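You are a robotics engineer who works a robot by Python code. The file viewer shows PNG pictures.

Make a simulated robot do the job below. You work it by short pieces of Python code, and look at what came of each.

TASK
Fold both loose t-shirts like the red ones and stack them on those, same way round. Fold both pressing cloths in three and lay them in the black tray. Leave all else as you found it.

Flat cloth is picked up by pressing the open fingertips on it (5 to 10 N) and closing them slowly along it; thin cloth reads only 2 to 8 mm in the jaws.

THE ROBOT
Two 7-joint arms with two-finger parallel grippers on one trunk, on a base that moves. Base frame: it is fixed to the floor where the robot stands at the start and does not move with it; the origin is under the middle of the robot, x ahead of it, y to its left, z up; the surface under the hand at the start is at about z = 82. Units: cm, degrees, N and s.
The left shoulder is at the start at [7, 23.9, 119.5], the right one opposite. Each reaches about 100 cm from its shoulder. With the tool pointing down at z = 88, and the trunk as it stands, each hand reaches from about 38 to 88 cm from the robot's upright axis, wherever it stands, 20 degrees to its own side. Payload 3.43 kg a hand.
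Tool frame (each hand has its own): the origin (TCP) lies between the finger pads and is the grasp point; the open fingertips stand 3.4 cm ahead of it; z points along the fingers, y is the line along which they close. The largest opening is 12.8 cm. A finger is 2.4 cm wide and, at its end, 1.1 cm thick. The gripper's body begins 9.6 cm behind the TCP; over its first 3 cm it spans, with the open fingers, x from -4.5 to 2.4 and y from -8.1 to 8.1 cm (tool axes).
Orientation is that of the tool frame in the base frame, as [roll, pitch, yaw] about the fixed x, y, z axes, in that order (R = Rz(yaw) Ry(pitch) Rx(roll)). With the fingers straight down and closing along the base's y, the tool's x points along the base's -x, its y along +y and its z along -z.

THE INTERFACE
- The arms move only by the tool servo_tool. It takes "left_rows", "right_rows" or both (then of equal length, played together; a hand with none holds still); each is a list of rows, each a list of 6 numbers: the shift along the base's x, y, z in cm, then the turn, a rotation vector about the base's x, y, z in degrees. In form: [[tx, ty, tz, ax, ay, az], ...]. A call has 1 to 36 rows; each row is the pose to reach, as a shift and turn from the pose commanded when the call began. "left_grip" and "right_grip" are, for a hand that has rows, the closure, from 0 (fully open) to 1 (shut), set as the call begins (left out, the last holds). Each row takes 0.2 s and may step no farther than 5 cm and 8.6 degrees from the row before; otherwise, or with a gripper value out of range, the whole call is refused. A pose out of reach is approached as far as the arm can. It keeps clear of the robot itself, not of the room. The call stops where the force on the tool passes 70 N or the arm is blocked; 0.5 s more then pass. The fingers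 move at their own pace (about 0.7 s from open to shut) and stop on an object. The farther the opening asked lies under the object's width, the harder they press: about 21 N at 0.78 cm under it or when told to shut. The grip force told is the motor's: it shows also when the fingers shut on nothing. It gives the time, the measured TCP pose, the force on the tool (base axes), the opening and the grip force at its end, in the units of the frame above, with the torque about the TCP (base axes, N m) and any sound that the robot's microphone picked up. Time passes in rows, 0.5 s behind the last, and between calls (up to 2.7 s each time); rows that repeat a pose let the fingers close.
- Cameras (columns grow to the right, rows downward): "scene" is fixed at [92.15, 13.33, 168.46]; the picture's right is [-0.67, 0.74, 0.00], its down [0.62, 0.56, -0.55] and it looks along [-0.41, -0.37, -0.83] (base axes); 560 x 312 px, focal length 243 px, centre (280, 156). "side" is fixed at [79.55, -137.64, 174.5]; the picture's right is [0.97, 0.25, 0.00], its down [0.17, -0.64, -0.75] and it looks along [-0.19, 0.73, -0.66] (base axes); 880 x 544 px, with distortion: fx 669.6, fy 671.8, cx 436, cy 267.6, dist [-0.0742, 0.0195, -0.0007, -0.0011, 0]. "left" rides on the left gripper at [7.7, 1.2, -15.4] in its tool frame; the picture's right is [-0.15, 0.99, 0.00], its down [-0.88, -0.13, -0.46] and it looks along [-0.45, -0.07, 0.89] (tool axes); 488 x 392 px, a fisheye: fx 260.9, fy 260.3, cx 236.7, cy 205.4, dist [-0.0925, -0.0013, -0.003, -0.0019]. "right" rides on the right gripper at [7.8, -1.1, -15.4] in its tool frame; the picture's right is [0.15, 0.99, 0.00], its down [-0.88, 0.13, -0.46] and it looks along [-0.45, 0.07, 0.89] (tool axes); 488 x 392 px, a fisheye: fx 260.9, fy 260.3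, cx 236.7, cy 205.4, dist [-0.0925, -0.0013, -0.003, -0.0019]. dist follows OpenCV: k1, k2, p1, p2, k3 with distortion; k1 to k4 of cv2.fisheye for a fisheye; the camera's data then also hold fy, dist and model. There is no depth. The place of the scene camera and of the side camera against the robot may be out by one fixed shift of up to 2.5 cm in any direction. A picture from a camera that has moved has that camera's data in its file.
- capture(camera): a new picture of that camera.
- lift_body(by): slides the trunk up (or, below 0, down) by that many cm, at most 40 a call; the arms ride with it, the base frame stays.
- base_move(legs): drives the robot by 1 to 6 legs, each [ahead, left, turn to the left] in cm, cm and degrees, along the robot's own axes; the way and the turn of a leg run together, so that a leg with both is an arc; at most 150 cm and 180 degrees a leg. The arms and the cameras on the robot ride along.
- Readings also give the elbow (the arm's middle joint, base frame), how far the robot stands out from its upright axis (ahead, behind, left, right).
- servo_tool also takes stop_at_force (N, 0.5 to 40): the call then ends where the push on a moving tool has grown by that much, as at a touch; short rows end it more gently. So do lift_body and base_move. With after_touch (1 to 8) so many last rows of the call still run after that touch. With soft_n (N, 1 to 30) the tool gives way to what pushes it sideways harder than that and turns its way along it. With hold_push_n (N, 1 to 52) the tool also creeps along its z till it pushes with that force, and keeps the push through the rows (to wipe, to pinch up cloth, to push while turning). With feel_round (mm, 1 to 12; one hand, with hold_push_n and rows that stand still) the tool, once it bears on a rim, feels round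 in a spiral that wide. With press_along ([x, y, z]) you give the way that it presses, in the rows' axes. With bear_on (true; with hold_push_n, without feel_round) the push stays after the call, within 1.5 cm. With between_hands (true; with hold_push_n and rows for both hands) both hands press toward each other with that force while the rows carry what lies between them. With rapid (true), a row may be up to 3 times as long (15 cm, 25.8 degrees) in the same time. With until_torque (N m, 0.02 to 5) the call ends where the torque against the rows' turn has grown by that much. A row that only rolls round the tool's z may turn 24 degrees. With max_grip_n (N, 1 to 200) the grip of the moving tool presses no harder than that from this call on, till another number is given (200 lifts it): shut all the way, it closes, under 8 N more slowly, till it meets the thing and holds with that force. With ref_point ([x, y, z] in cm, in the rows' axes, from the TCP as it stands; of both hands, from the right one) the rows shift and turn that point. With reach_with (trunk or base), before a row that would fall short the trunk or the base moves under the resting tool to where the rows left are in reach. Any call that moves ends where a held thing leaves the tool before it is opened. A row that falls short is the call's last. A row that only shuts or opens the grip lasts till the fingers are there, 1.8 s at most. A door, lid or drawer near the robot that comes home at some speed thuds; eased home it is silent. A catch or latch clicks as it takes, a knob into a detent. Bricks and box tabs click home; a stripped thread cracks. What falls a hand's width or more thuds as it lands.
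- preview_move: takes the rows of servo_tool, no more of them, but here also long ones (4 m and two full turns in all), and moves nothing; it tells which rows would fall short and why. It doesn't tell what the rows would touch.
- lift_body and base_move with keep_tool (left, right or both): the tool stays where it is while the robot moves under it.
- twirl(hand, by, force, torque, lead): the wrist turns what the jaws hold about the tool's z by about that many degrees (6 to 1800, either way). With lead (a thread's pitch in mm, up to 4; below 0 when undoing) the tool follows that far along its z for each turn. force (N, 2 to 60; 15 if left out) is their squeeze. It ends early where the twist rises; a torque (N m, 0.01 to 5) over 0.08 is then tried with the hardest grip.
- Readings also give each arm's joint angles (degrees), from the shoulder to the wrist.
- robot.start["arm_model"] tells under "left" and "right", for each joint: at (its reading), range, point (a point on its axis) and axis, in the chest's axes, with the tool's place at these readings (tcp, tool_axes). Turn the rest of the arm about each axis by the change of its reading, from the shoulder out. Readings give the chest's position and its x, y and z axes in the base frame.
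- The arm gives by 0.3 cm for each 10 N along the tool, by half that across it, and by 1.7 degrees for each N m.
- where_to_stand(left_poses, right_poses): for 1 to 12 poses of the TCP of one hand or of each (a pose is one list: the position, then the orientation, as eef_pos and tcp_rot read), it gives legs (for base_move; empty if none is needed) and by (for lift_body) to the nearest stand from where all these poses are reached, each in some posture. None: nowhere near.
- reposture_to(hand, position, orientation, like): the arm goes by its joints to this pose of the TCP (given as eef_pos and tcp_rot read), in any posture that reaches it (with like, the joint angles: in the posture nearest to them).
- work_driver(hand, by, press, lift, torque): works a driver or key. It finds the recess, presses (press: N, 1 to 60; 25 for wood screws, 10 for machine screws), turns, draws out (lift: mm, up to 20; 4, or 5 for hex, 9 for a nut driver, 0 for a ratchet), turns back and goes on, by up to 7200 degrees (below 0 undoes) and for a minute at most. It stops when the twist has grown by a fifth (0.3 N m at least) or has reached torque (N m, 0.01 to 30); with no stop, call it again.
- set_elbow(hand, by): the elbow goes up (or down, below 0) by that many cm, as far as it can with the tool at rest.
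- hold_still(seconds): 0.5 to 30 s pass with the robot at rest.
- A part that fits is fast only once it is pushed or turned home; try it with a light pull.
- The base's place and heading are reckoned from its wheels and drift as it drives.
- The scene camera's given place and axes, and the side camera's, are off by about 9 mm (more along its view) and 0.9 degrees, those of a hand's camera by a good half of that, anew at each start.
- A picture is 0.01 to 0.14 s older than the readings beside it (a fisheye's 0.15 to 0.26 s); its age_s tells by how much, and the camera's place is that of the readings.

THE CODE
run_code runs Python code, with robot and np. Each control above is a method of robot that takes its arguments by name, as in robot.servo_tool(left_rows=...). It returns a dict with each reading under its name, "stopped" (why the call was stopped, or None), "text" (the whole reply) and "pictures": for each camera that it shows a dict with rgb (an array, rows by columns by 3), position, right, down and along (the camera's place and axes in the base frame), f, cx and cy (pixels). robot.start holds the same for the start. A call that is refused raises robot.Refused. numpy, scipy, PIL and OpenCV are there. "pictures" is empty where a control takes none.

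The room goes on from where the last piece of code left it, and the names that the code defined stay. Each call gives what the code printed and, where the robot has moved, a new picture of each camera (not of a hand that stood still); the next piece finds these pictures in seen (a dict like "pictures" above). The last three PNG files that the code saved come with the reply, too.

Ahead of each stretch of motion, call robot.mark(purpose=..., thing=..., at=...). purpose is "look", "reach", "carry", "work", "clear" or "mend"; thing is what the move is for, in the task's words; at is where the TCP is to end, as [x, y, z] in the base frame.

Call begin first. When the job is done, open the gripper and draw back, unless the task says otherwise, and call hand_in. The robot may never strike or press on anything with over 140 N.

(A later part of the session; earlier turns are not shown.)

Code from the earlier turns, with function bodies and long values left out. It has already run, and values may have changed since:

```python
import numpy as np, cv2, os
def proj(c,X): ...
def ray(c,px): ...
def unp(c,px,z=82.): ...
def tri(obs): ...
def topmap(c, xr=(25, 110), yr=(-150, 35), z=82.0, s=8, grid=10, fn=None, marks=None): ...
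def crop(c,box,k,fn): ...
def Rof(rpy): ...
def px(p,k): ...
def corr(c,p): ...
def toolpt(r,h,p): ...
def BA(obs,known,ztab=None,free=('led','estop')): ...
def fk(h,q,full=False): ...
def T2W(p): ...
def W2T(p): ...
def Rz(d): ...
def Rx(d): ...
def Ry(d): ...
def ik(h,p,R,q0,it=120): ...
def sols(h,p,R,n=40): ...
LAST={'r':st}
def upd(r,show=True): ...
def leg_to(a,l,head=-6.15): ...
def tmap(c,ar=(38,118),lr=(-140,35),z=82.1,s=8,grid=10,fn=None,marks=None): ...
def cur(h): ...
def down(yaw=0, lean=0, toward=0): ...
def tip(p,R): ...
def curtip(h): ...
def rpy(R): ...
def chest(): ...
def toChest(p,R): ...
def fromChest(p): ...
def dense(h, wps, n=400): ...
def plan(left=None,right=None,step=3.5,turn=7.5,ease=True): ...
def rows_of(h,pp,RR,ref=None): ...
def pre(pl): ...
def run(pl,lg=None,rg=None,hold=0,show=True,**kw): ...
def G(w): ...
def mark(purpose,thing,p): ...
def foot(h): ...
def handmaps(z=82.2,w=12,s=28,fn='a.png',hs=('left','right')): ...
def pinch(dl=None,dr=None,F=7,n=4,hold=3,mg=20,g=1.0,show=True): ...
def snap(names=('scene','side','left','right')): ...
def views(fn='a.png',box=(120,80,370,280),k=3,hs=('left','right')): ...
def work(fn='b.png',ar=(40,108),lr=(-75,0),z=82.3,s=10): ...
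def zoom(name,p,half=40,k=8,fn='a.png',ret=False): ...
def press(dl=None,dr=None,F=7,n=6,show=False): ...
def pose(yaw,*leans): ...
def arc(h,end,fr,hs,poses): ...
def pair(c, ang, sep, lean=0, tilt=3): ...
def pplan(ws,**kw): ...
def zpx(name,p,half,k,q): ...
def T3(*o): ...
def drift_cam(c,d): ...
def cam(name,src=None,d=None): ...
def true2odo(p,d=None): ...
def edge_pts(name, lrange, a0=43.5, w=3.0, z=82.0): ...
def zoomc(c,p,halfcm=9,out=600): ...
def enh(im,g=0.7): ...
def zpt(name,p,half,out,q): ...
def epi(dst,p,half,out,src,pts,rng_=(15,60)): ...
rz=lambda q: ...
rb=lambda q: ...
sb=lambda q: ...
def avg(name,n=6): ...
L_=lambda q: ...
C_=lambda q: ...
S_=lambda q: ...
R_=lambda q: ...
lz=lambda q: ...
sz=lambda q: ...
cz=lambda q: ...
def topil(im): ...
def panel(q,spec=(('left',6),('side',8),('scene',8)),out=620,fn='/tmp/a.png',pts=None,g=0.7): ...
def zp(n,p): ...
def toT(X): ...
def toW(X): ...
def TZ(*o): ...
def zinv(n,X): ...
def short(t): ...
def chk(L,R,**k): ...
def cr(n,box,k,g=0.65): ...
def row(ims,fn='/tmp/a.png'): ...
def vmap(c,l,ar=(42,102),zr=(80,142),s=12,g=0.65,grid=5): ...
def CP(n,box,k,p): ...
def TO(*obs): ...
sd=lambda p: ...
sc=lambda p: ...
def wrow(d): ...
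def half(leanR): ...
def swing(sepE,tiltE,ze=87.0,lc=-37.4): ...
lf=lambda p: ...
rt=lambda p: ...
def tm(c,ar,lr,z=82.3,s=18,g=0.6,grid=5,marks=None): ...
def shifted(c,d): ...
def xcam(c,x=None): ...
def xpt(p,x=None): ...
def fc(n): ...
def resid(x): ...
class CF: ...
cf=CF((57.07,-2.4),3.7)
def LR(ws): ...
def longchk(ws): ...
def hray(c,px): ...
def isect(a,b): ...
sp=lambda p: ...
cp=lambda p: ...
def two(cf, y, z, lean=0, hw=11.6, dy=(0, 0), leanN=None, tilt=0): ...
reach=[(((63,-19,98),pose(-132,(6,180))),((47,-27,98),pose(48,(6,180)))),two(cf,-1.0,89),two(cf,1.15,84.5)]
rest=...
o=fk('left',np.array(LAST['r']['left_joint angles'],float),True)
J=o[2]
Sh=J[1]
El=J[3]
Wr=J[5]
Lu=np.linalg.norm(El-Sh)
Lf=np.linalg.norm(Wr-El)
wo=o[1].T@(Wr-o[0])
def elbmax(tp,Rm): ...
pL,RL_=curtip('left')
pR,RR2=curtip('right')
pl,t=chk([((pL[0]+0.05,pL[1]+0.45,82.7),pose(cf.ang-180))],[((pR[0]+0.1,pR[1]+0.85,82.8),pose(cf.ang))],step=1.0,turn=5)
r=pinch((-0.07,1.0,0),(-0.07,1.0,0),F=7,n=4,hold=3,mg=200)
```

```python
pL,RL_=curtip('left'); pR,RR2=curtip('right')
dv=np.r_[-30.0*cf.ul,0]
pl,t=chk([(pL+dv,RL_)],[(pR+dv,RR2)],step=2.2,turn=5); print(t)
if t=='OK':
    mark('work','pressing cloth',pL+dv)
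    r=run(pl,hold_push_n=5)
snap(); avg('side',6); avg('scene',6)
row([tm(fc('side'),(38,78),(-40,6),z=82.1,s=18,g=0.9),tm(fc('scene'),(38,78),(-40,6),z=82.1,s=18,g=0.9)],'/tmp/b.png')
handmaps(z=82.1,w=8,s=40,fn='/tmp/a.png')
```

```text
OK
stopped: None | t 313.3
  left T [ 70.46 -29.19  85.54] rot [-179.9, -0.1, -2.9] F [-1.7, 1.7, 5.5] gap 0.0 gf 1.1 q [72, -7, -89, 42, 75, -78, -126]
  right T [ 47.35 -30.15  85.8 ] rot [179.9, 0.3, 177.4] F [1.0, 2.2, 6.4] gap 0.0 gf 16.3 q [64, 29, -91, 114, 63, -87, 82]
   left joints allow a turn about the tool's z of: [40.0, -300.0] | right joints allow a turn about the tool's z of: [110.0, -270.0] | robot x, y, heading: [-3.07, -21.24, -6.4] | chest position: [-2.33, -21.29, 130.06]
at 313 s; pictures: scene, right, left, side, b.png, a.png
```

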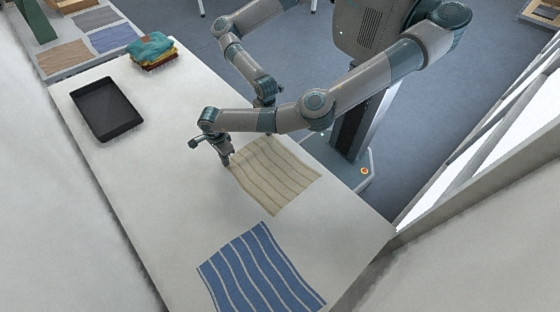

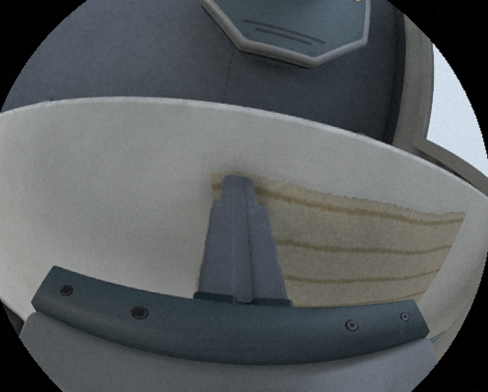

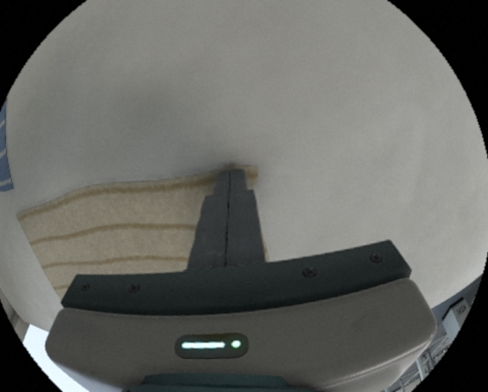

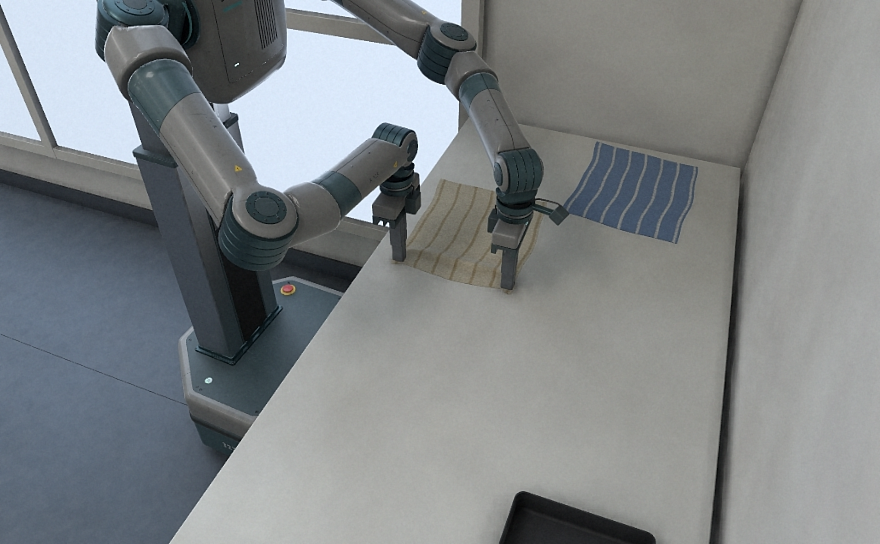

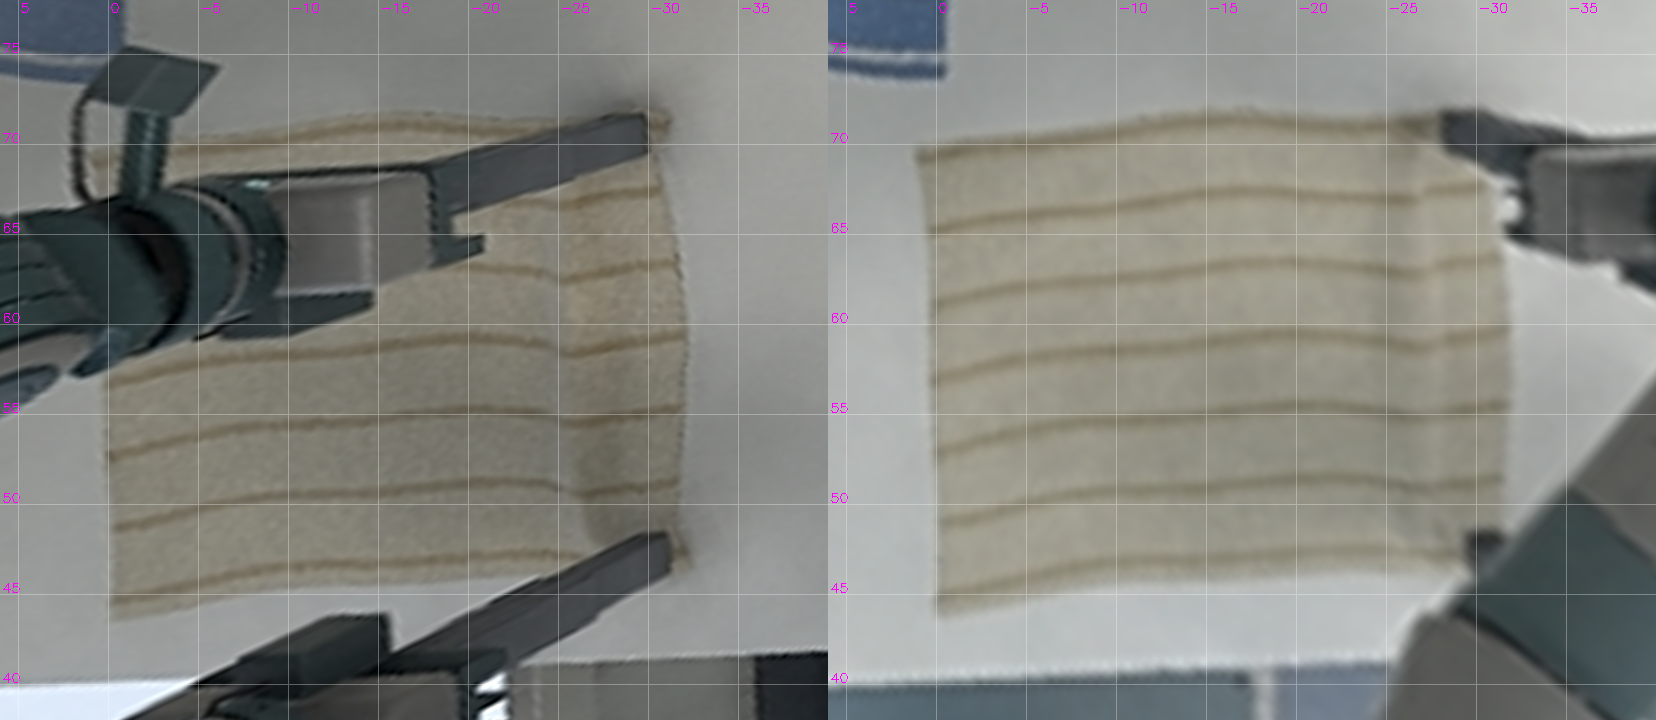

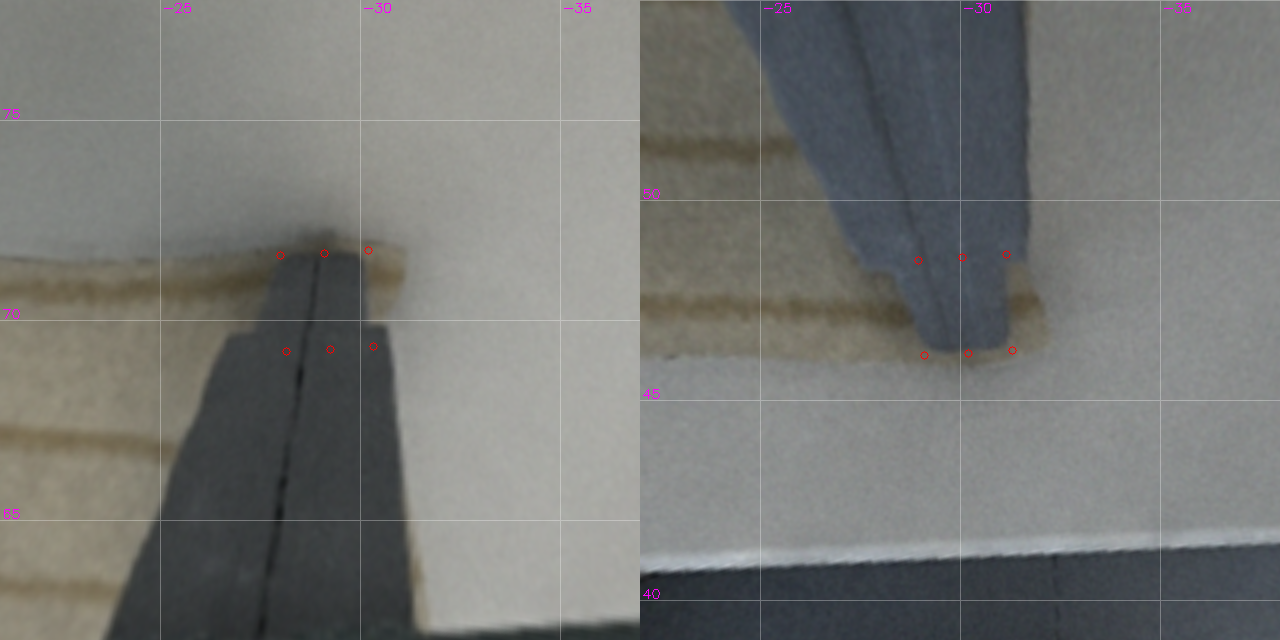

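```python
pL,RL_=curtip('left'); pR,RR2=curtip('right')
mark('mend','pressing cloth',pL+[0,0.8,0])
pl=plan(left=[(pL+[0,0.1,1.3],RL_)],right=[(pR+[0,0.1,1.3],RR2)],step=1.3,turn=5); r=run(pl,show=False)
pl=plan(left=[(pL+[-0.05,0.85,0.5],RL_)],right=[(pR+[-0.05,0.85,0.5],RR2)],step=0.6,turn=5); r=run(pl,lg=G(4.6),rg=G(4.6),show=False)
r=press((0,0,0),(0,0,0),F=8,n=5,show=True)
snap(); handmaps(z=82.1,w=8,s=40,fn='/tmp/a.png')
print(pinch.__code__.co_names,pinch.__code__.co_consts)
```

```text
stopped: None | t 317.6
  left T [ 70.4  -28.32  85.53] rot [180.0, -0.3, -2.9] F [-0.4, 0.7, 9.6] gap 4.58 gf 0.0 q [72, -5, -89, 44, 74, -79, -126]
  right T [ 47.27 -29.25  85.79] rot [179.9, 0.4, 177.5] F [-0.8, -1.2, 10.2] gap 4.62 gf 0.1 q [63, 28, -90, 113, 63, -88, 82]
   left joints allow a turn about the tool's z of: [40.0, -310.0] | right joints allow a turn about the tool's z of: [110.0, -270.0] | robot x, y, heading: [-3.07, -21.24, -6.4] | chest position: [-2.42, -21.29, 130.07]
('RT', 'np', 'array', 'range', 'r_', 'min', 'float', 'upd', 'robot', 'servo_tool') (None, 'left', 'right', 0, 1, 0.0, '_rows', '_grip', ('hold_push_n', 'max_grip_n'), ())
at 318 s; pictures: scene, right, left, side, a.png
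```

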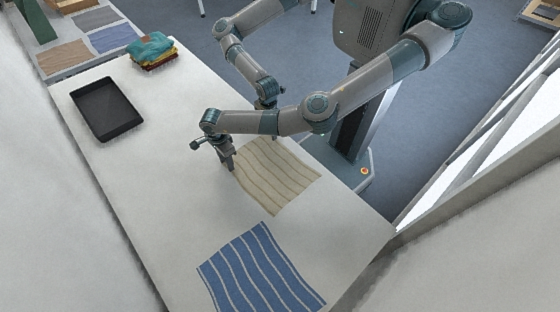

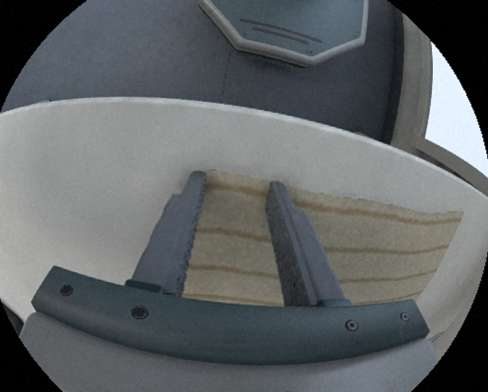

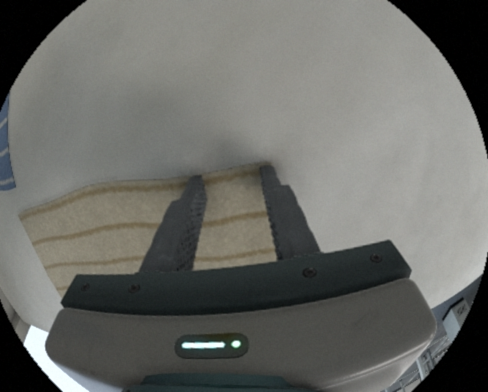

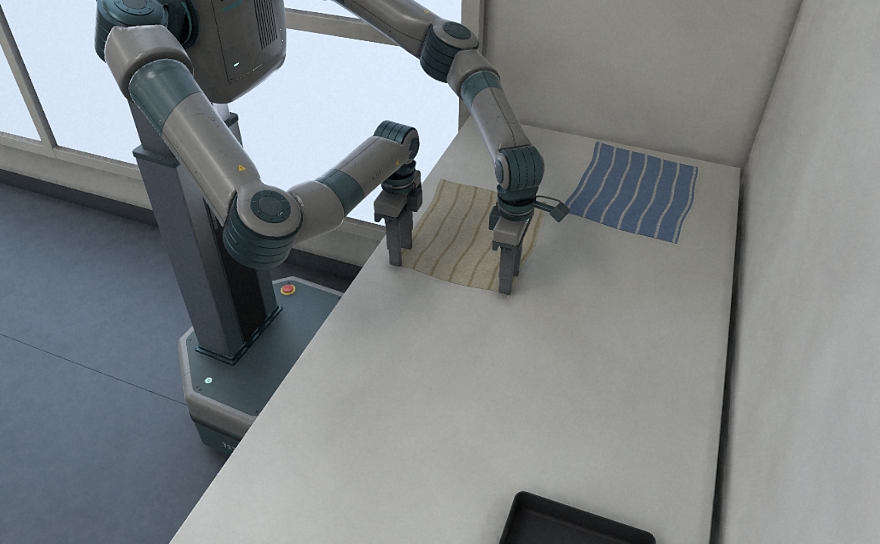

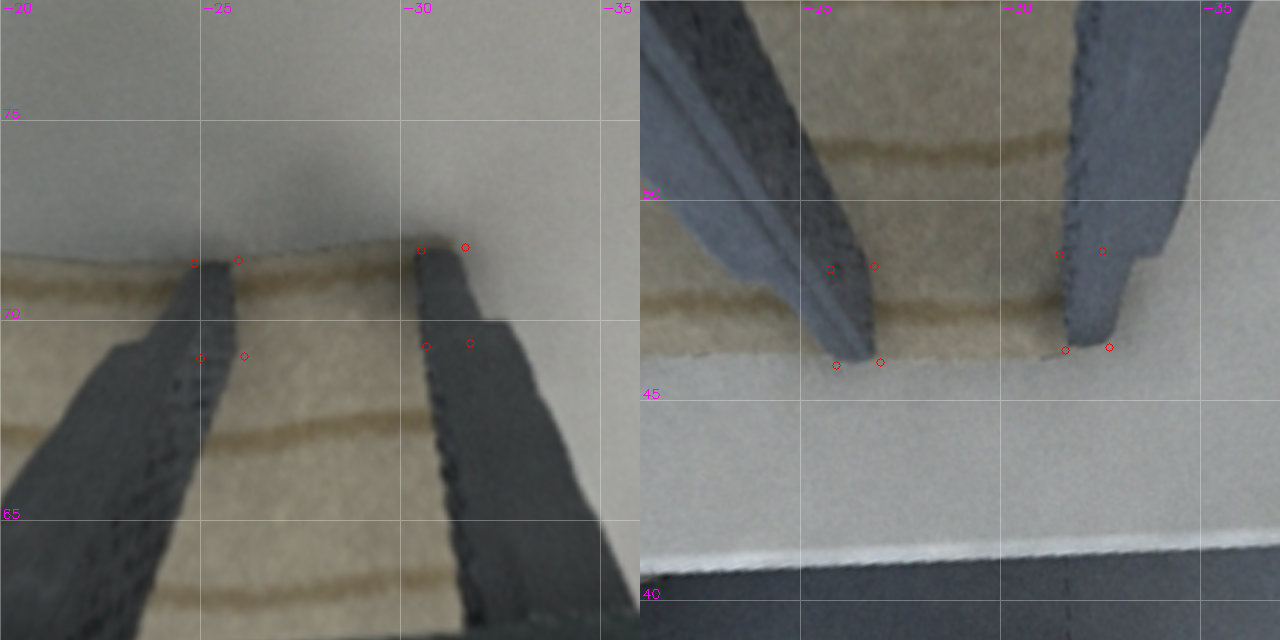

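```python
mark('reach','pressing cloth',curtip('left')[0])
r=pinch((0,0,0),(0,0,0),F=8,n=4,hold=3,mg=15)
snap(); views('/tmp/a.png')
```

```text
stopped: None | t 320.5
  left T [ 70.44 -28.41  85.53] rot [-179.9, -0.2, -2.8] F [-0.7, -0.2, 9.1] gap 0.27 gf 13.0 q [71, -5, -88, 44, 74, -79, -126]
  right T [ 47.3  -29.27  85.79] rot [179.7, 0.5, 177.4] F [1.8, 0.1, 6.8] gap 0.27 gf 13.2 q [63, 28, -90, 113, 63, -88, 82]
   left joints allow a turn about the tool's z of: [40.0, -310.0] | right joints allow a turn about the tool's z of: [110.0, -270.0] | robot x, y, heading: [-3.07, -21.24, -6.4] | chest position: [-2.38, -21.29, 130.06]
at 321 s; pictures: scene, right, left, side, a.png
```

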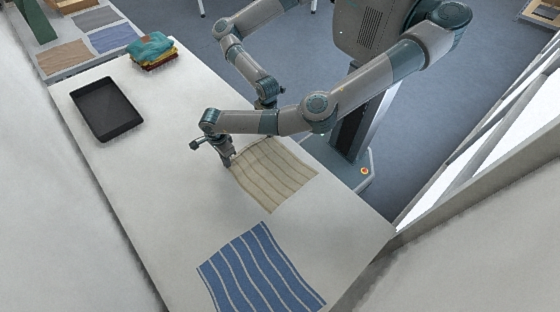

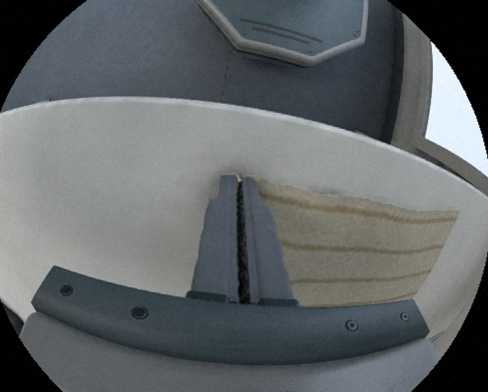

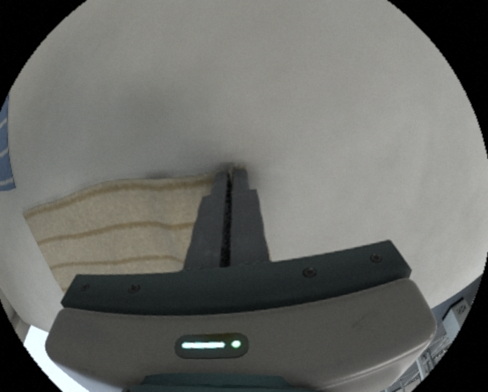

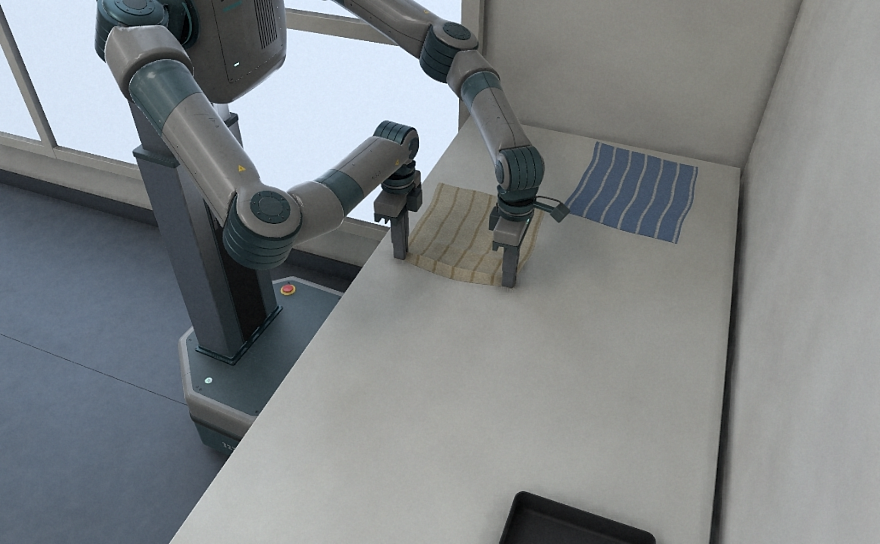

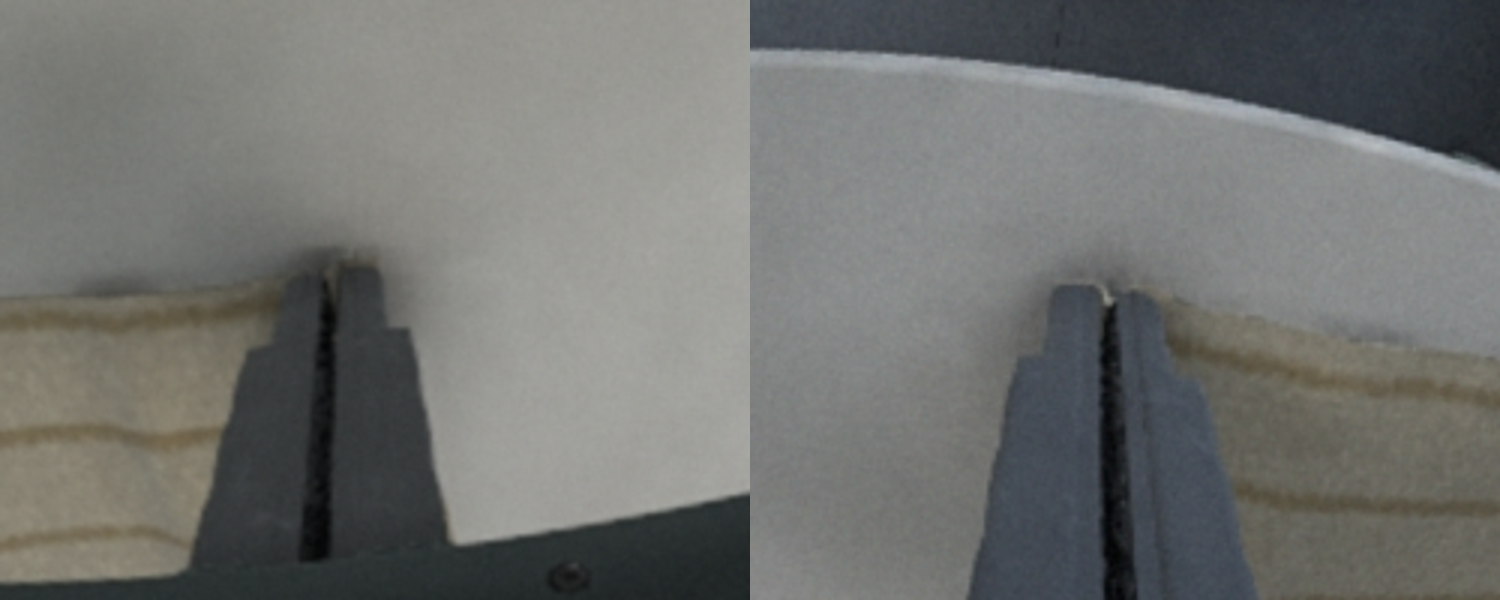

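```python
avg('side',6); avg('scene',8)
row([tm(fc('side'),(38,78),(-38,4),z=82.1,s=20,g=0.9),tm(fc('scene'),(38,78),(-38,4),z=82.1,s=20,g=0.9)],'/tmp/b.png')
```

```text
at 321 s; pictures: b.png
```

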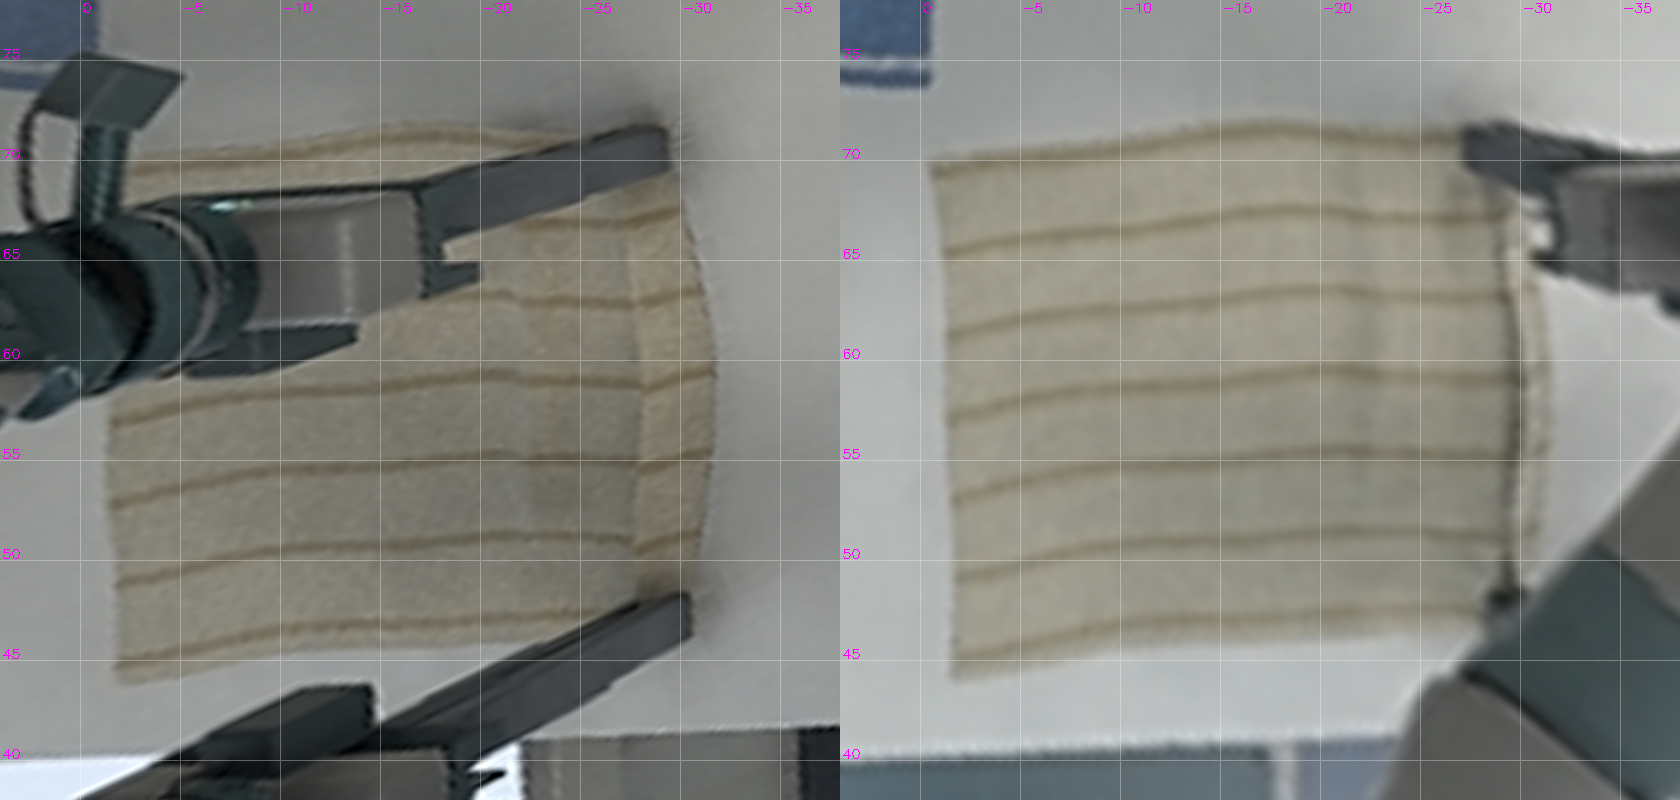

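```python
pL,_=curtip('left'); pR,_=curtip('right')
cf=CF(((pL+pR)/2)[:2],2.3); HW=np.linalg.norm((pL-pR)[:2])/2; print(cf.O,HW)
def two(cf,y,z,lean=0,hw=None,dy=(0,0),leanN=None,tilt=0):
    hw=HW if hw is None else hw
    A=cf.ang; ln_=lean if leanN is None else leanN
    def ln(v): return (abs(v),A+90 if v>=0 else A+270)
    return (cf.p(hw,y+dy[0],z),pose(A-180,(tilt,A+180),ln(lean))),(cf.p(-hw,y+dy[1],z),pose(A,ln(ln_)))
ws=[two(cf,0.4,83.6,7),two(cf,2.2,85.7,20,leanN=17),two(cf,5.9,86.8,32,leanN=26),two(cf,9.2,85.6,39,leanN=32),two(cf,10.7,84.1,41,leanN=34)]
pl,t=chk(*LR(ws),step=1.8,turn=6.5); print(t,[elbmax(*w[0])[0][1] for w in ws])
if t=='OK':
    mark('work','pressing cloth',ws[-1][0][0])
    r=run(pl,lg=1.0,rg=1.0,max_grip_n=200)
snap(); avg('side',6); avg('scene',8)
row([tm(fc('side'),(38,78),(-38,4),z=82.1,s=20,g=0.9),tm(fc('scene'),(38,78),(-38,4),z=82.1,s=20,g=0.9)],'/tmp/b.png')
views('/tmp/a.png',box=(110,80,380,280))
```

```text
[ 58.88840815 -28.82618841] 11.569628309004719
OK [np.float64(-0.5), np.float64(7.5), np.float64(14.8), np.float64(18.3), np.float64(19.1)]
stopped: None | t 324.0
  left T [ 69.95 -15.3   86.3 ] rot [139.1, 0.4, -3.8] F [-0.3, -1.5, 0.5] gap 0.26 gf 21.3 q [56, 26, -67, 68, 95, -61, -151]
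  right T [ 46.79 -16.75  86.62] rot [-145.8, -0.3, 176.0] F [-0.4, 0.5, 0.2] gap 0.26 gf 21.4 q [78, -11, -115, 82, 84, -100, 95]
   left joints allow a turn about the tool's z of: [20.0, -330.0] | right joints allow a turn about the tool's z of: [80.0, -260.0] | robot x, y, heading: [-3.07, -21.24, -6.4] | chest position: [-2.17, -21.05, 130.1]
at 324 s; pictures: scene, right, left, side, b.png, a.png
```

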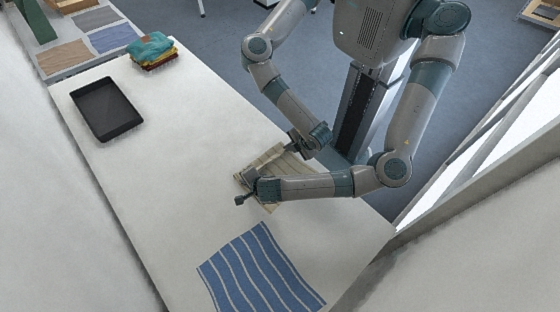

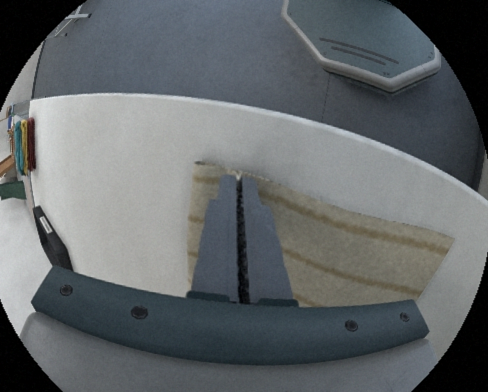

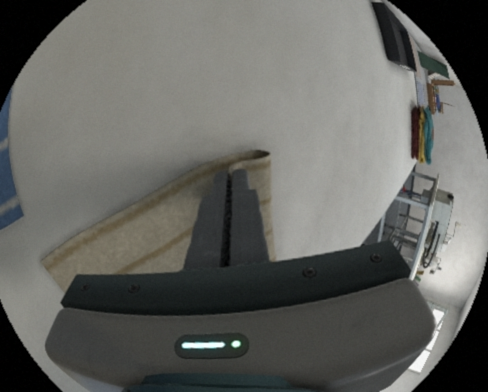

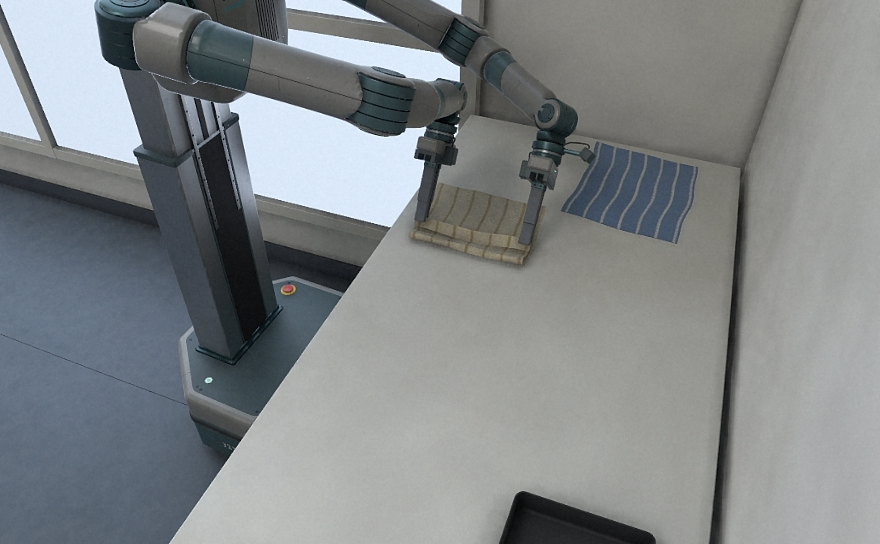

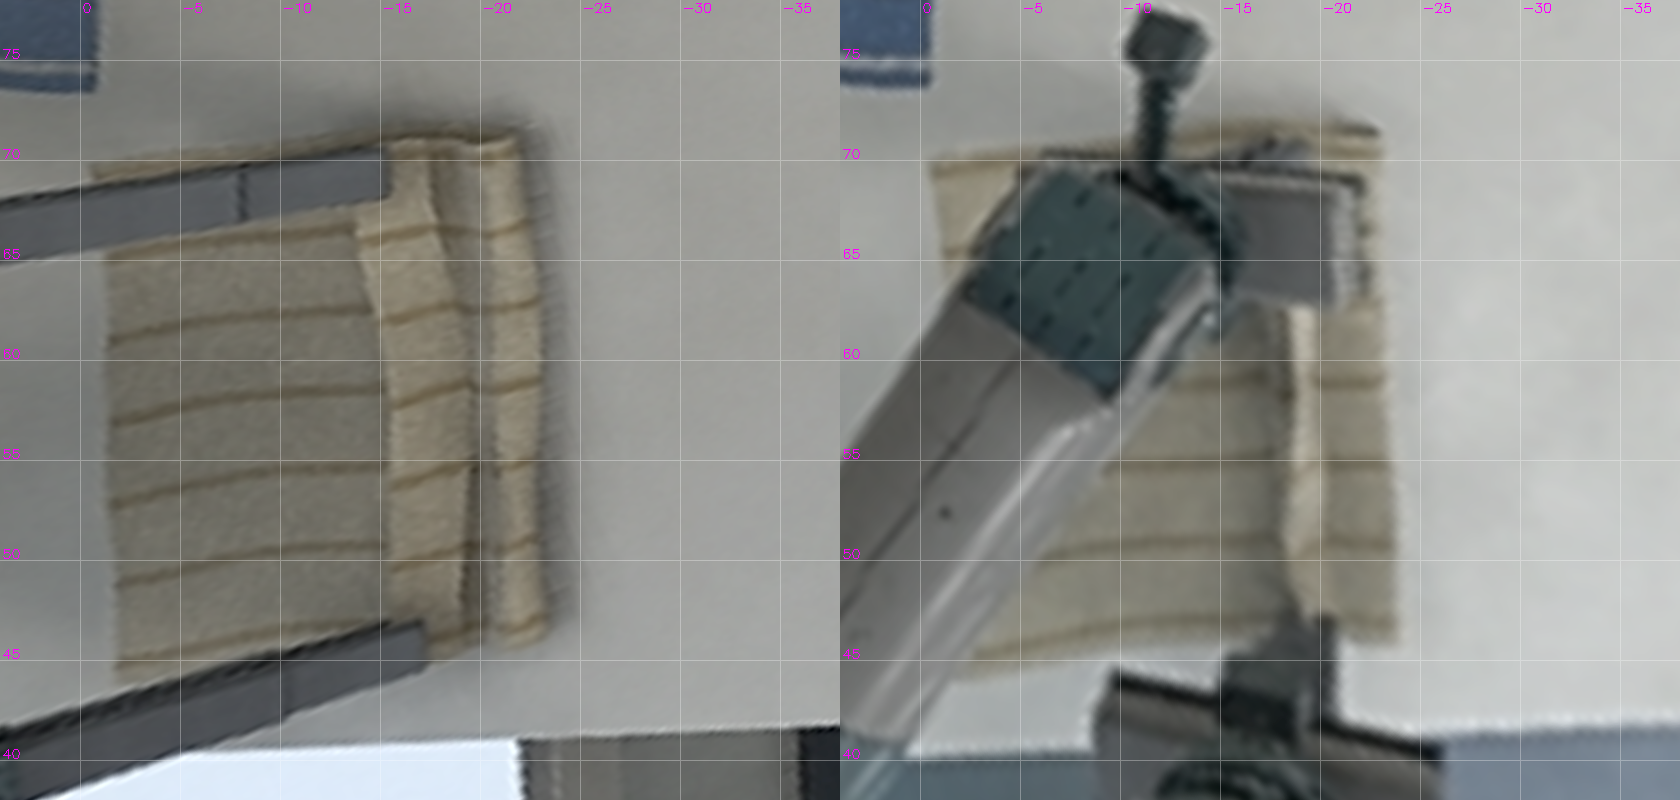

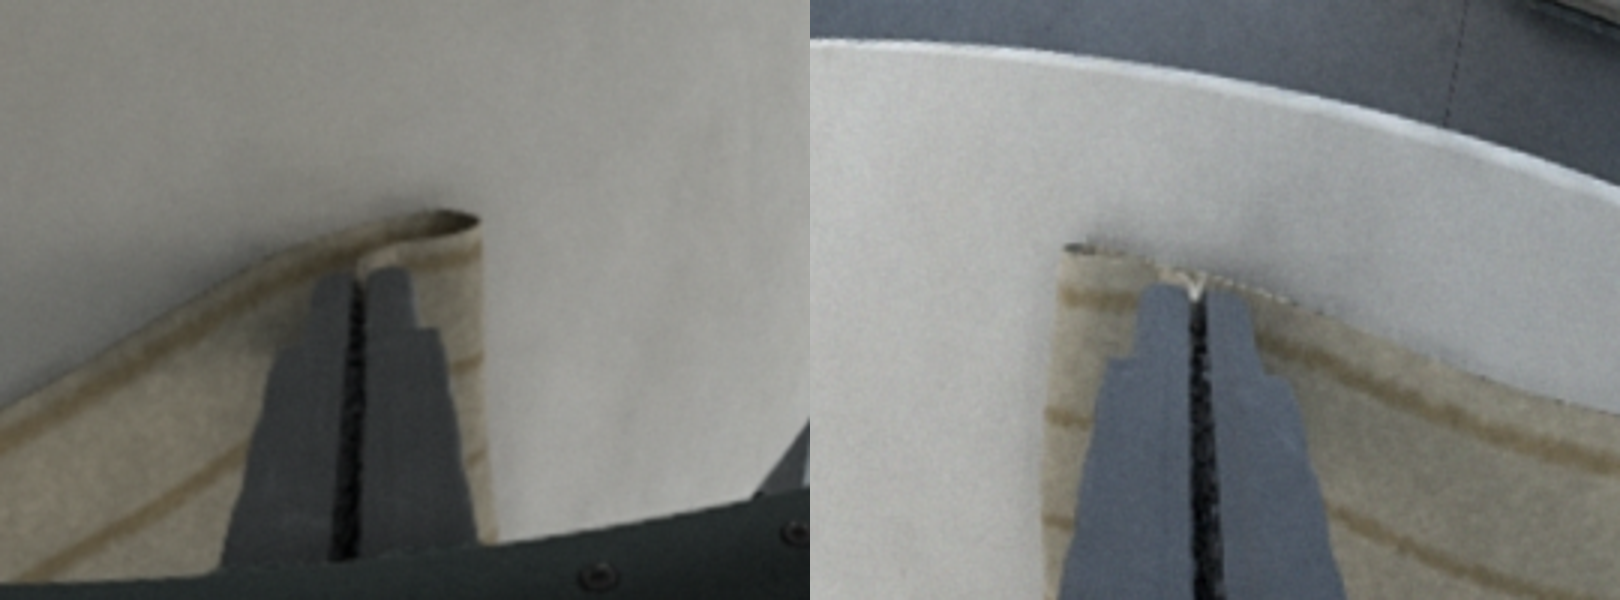

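```python
def zr(w,dz=0.25): return (w[0],(w[1][0]+np.array([0,0,dz]),w[1][1]))
def xs(w,dx): d=np.r_[dx*cf.ua,0]; return ((w[0][0]+d,w[0][1]),(w[1][0]+d,w[1][1]))
ws=[zr(two(cf,10.9,83.9,28,leanN=24),0.1),zr(two(cf,12.2,83.35,12)),zr(two(cf,15,82.95,3)),zr(two(cf,18.5,82.95,0)),xs(two(cf,22,84.6),-0.4),xs(two(cf,25.0,84.2),-0.68)]
pl,t=chk(*LR(ws),step=1.6,turn=6.5); print(t,[elbmax(*w[0])[0][1] for w in ws])
if t=='OK':
    mark('work','pressing cloth',ws[-1][0][0])
    r=run(pl,lg=G(3.0),rg=G(3.0))
snap(); avg('side',6); avg('scene',8)
row([tm(fc('side'),(38,78),(-32,6),z=82.1,s=20,g=0.9),tm(fc('scene'),(38,78),(-32,6),z=82.1,s=20,g=0.9)],'/tmp/b.png')
handmaps(z=82.1,w=14,s=26,fn='/tmp/a.png')
```

```text
OK [np.float64(17.0), np.float64(13.0), np.float64(11.9), np.float64(13.7), np.float64(17.1), np.float64(19.4)]
stopped: None | t 327.3
  left T [68.74 -3.5  87.61] rot [179.7, 0.0, -3.8] F [-0.1, -0.3, 0.6] gap 2.95 gf 0.0 q [71, 28, -86, 76, 75, -81, -129]
  right T [45.61 -4.32 87.57] rot [-180.0, 0.1, 176.1] F [-0.2, -0.6, 0.0] gap 2.95 gf 0.1 q [75, -7, -103, 89, 75, -79, 97]
   left joints allow a turn about the tool's z of: [40.0, -320.0] | right joints allow a turn about the tool's z of: [100.0, -270.0] | robot x, y, heading: [-3.07, -21.24, -6.4] | chest position: [-2.17, -21.02, 130.18]
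at 327 s; pictures: scene, right, left, side, b.png, a.png
```

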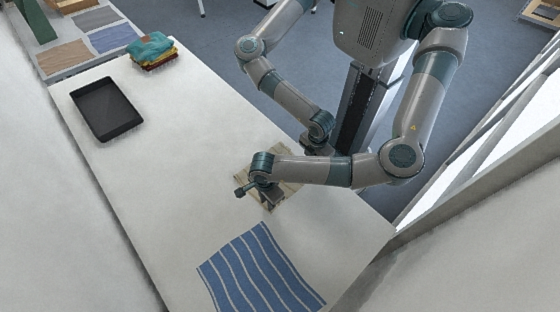

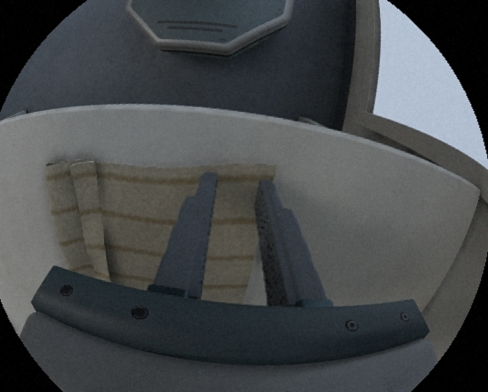

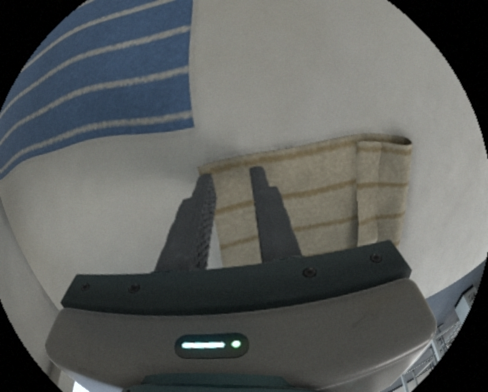

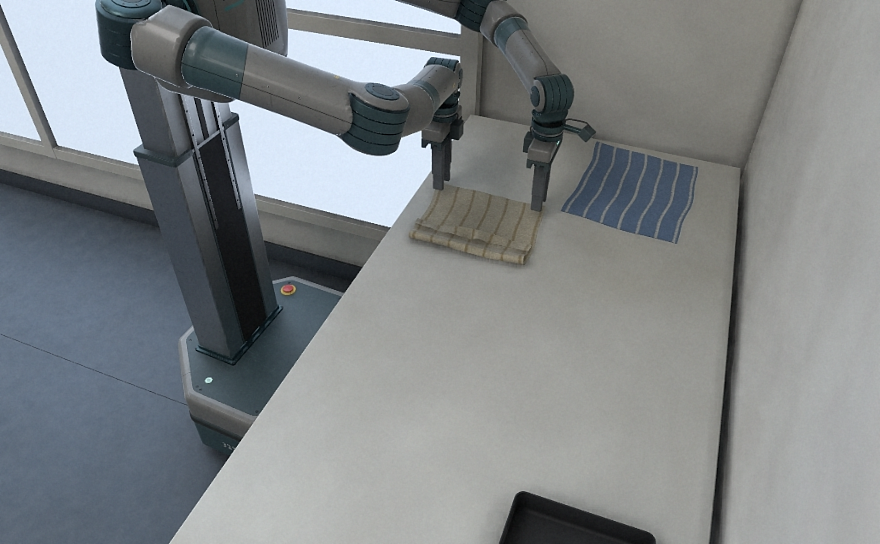

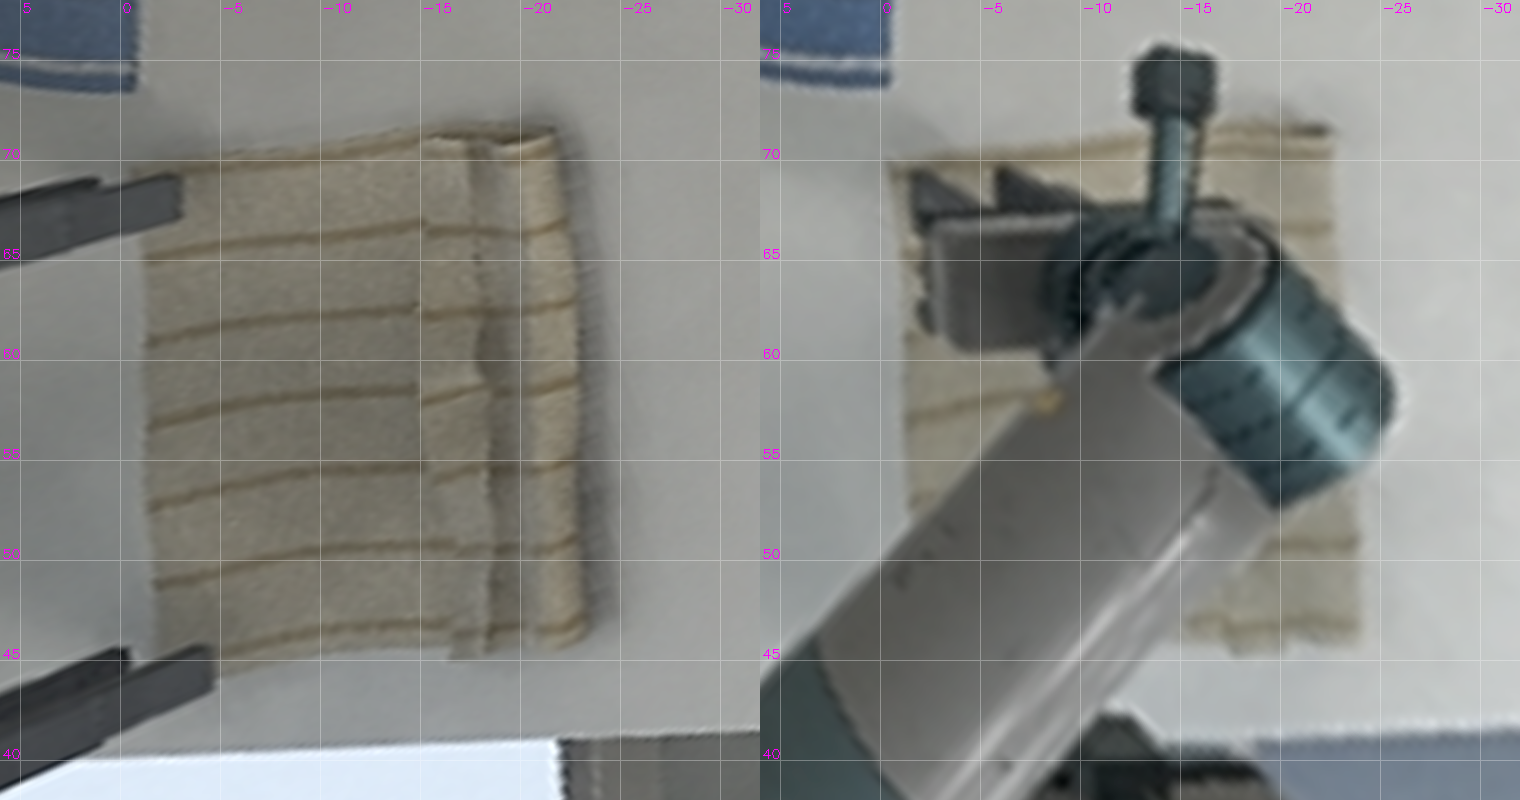

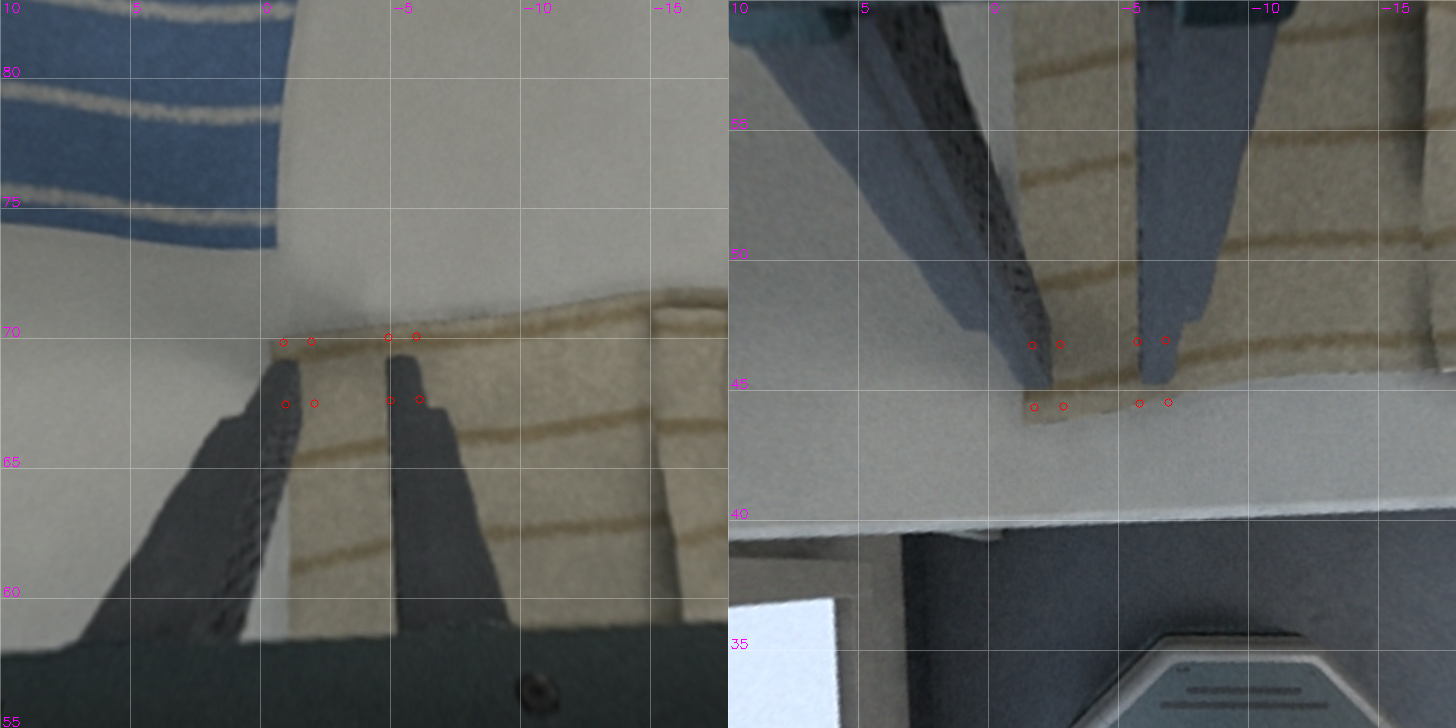

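```python
mark('mend','pressing cloth',cf.p(10,9.35,82.6))
ws=[xs(two(cf,17,85.2,hw=10.8),-0.4),xs(two(cf,10,84.6,-1,hw=10.2),-0.2),zr(xs(two(cf,9.35,83.3,-1,hw=10.2),-0.2))]
pl,t=chk(*LR(ws),step=2.5,turn=6.5); print(t)
r=run(pl,show=False)
snap(); handmaps(z=82.6,w=8,s=40,fn='/tmp/a.png')
```

```text
OK
at 330 s; pictures: scene, right, left, side, a.png
```

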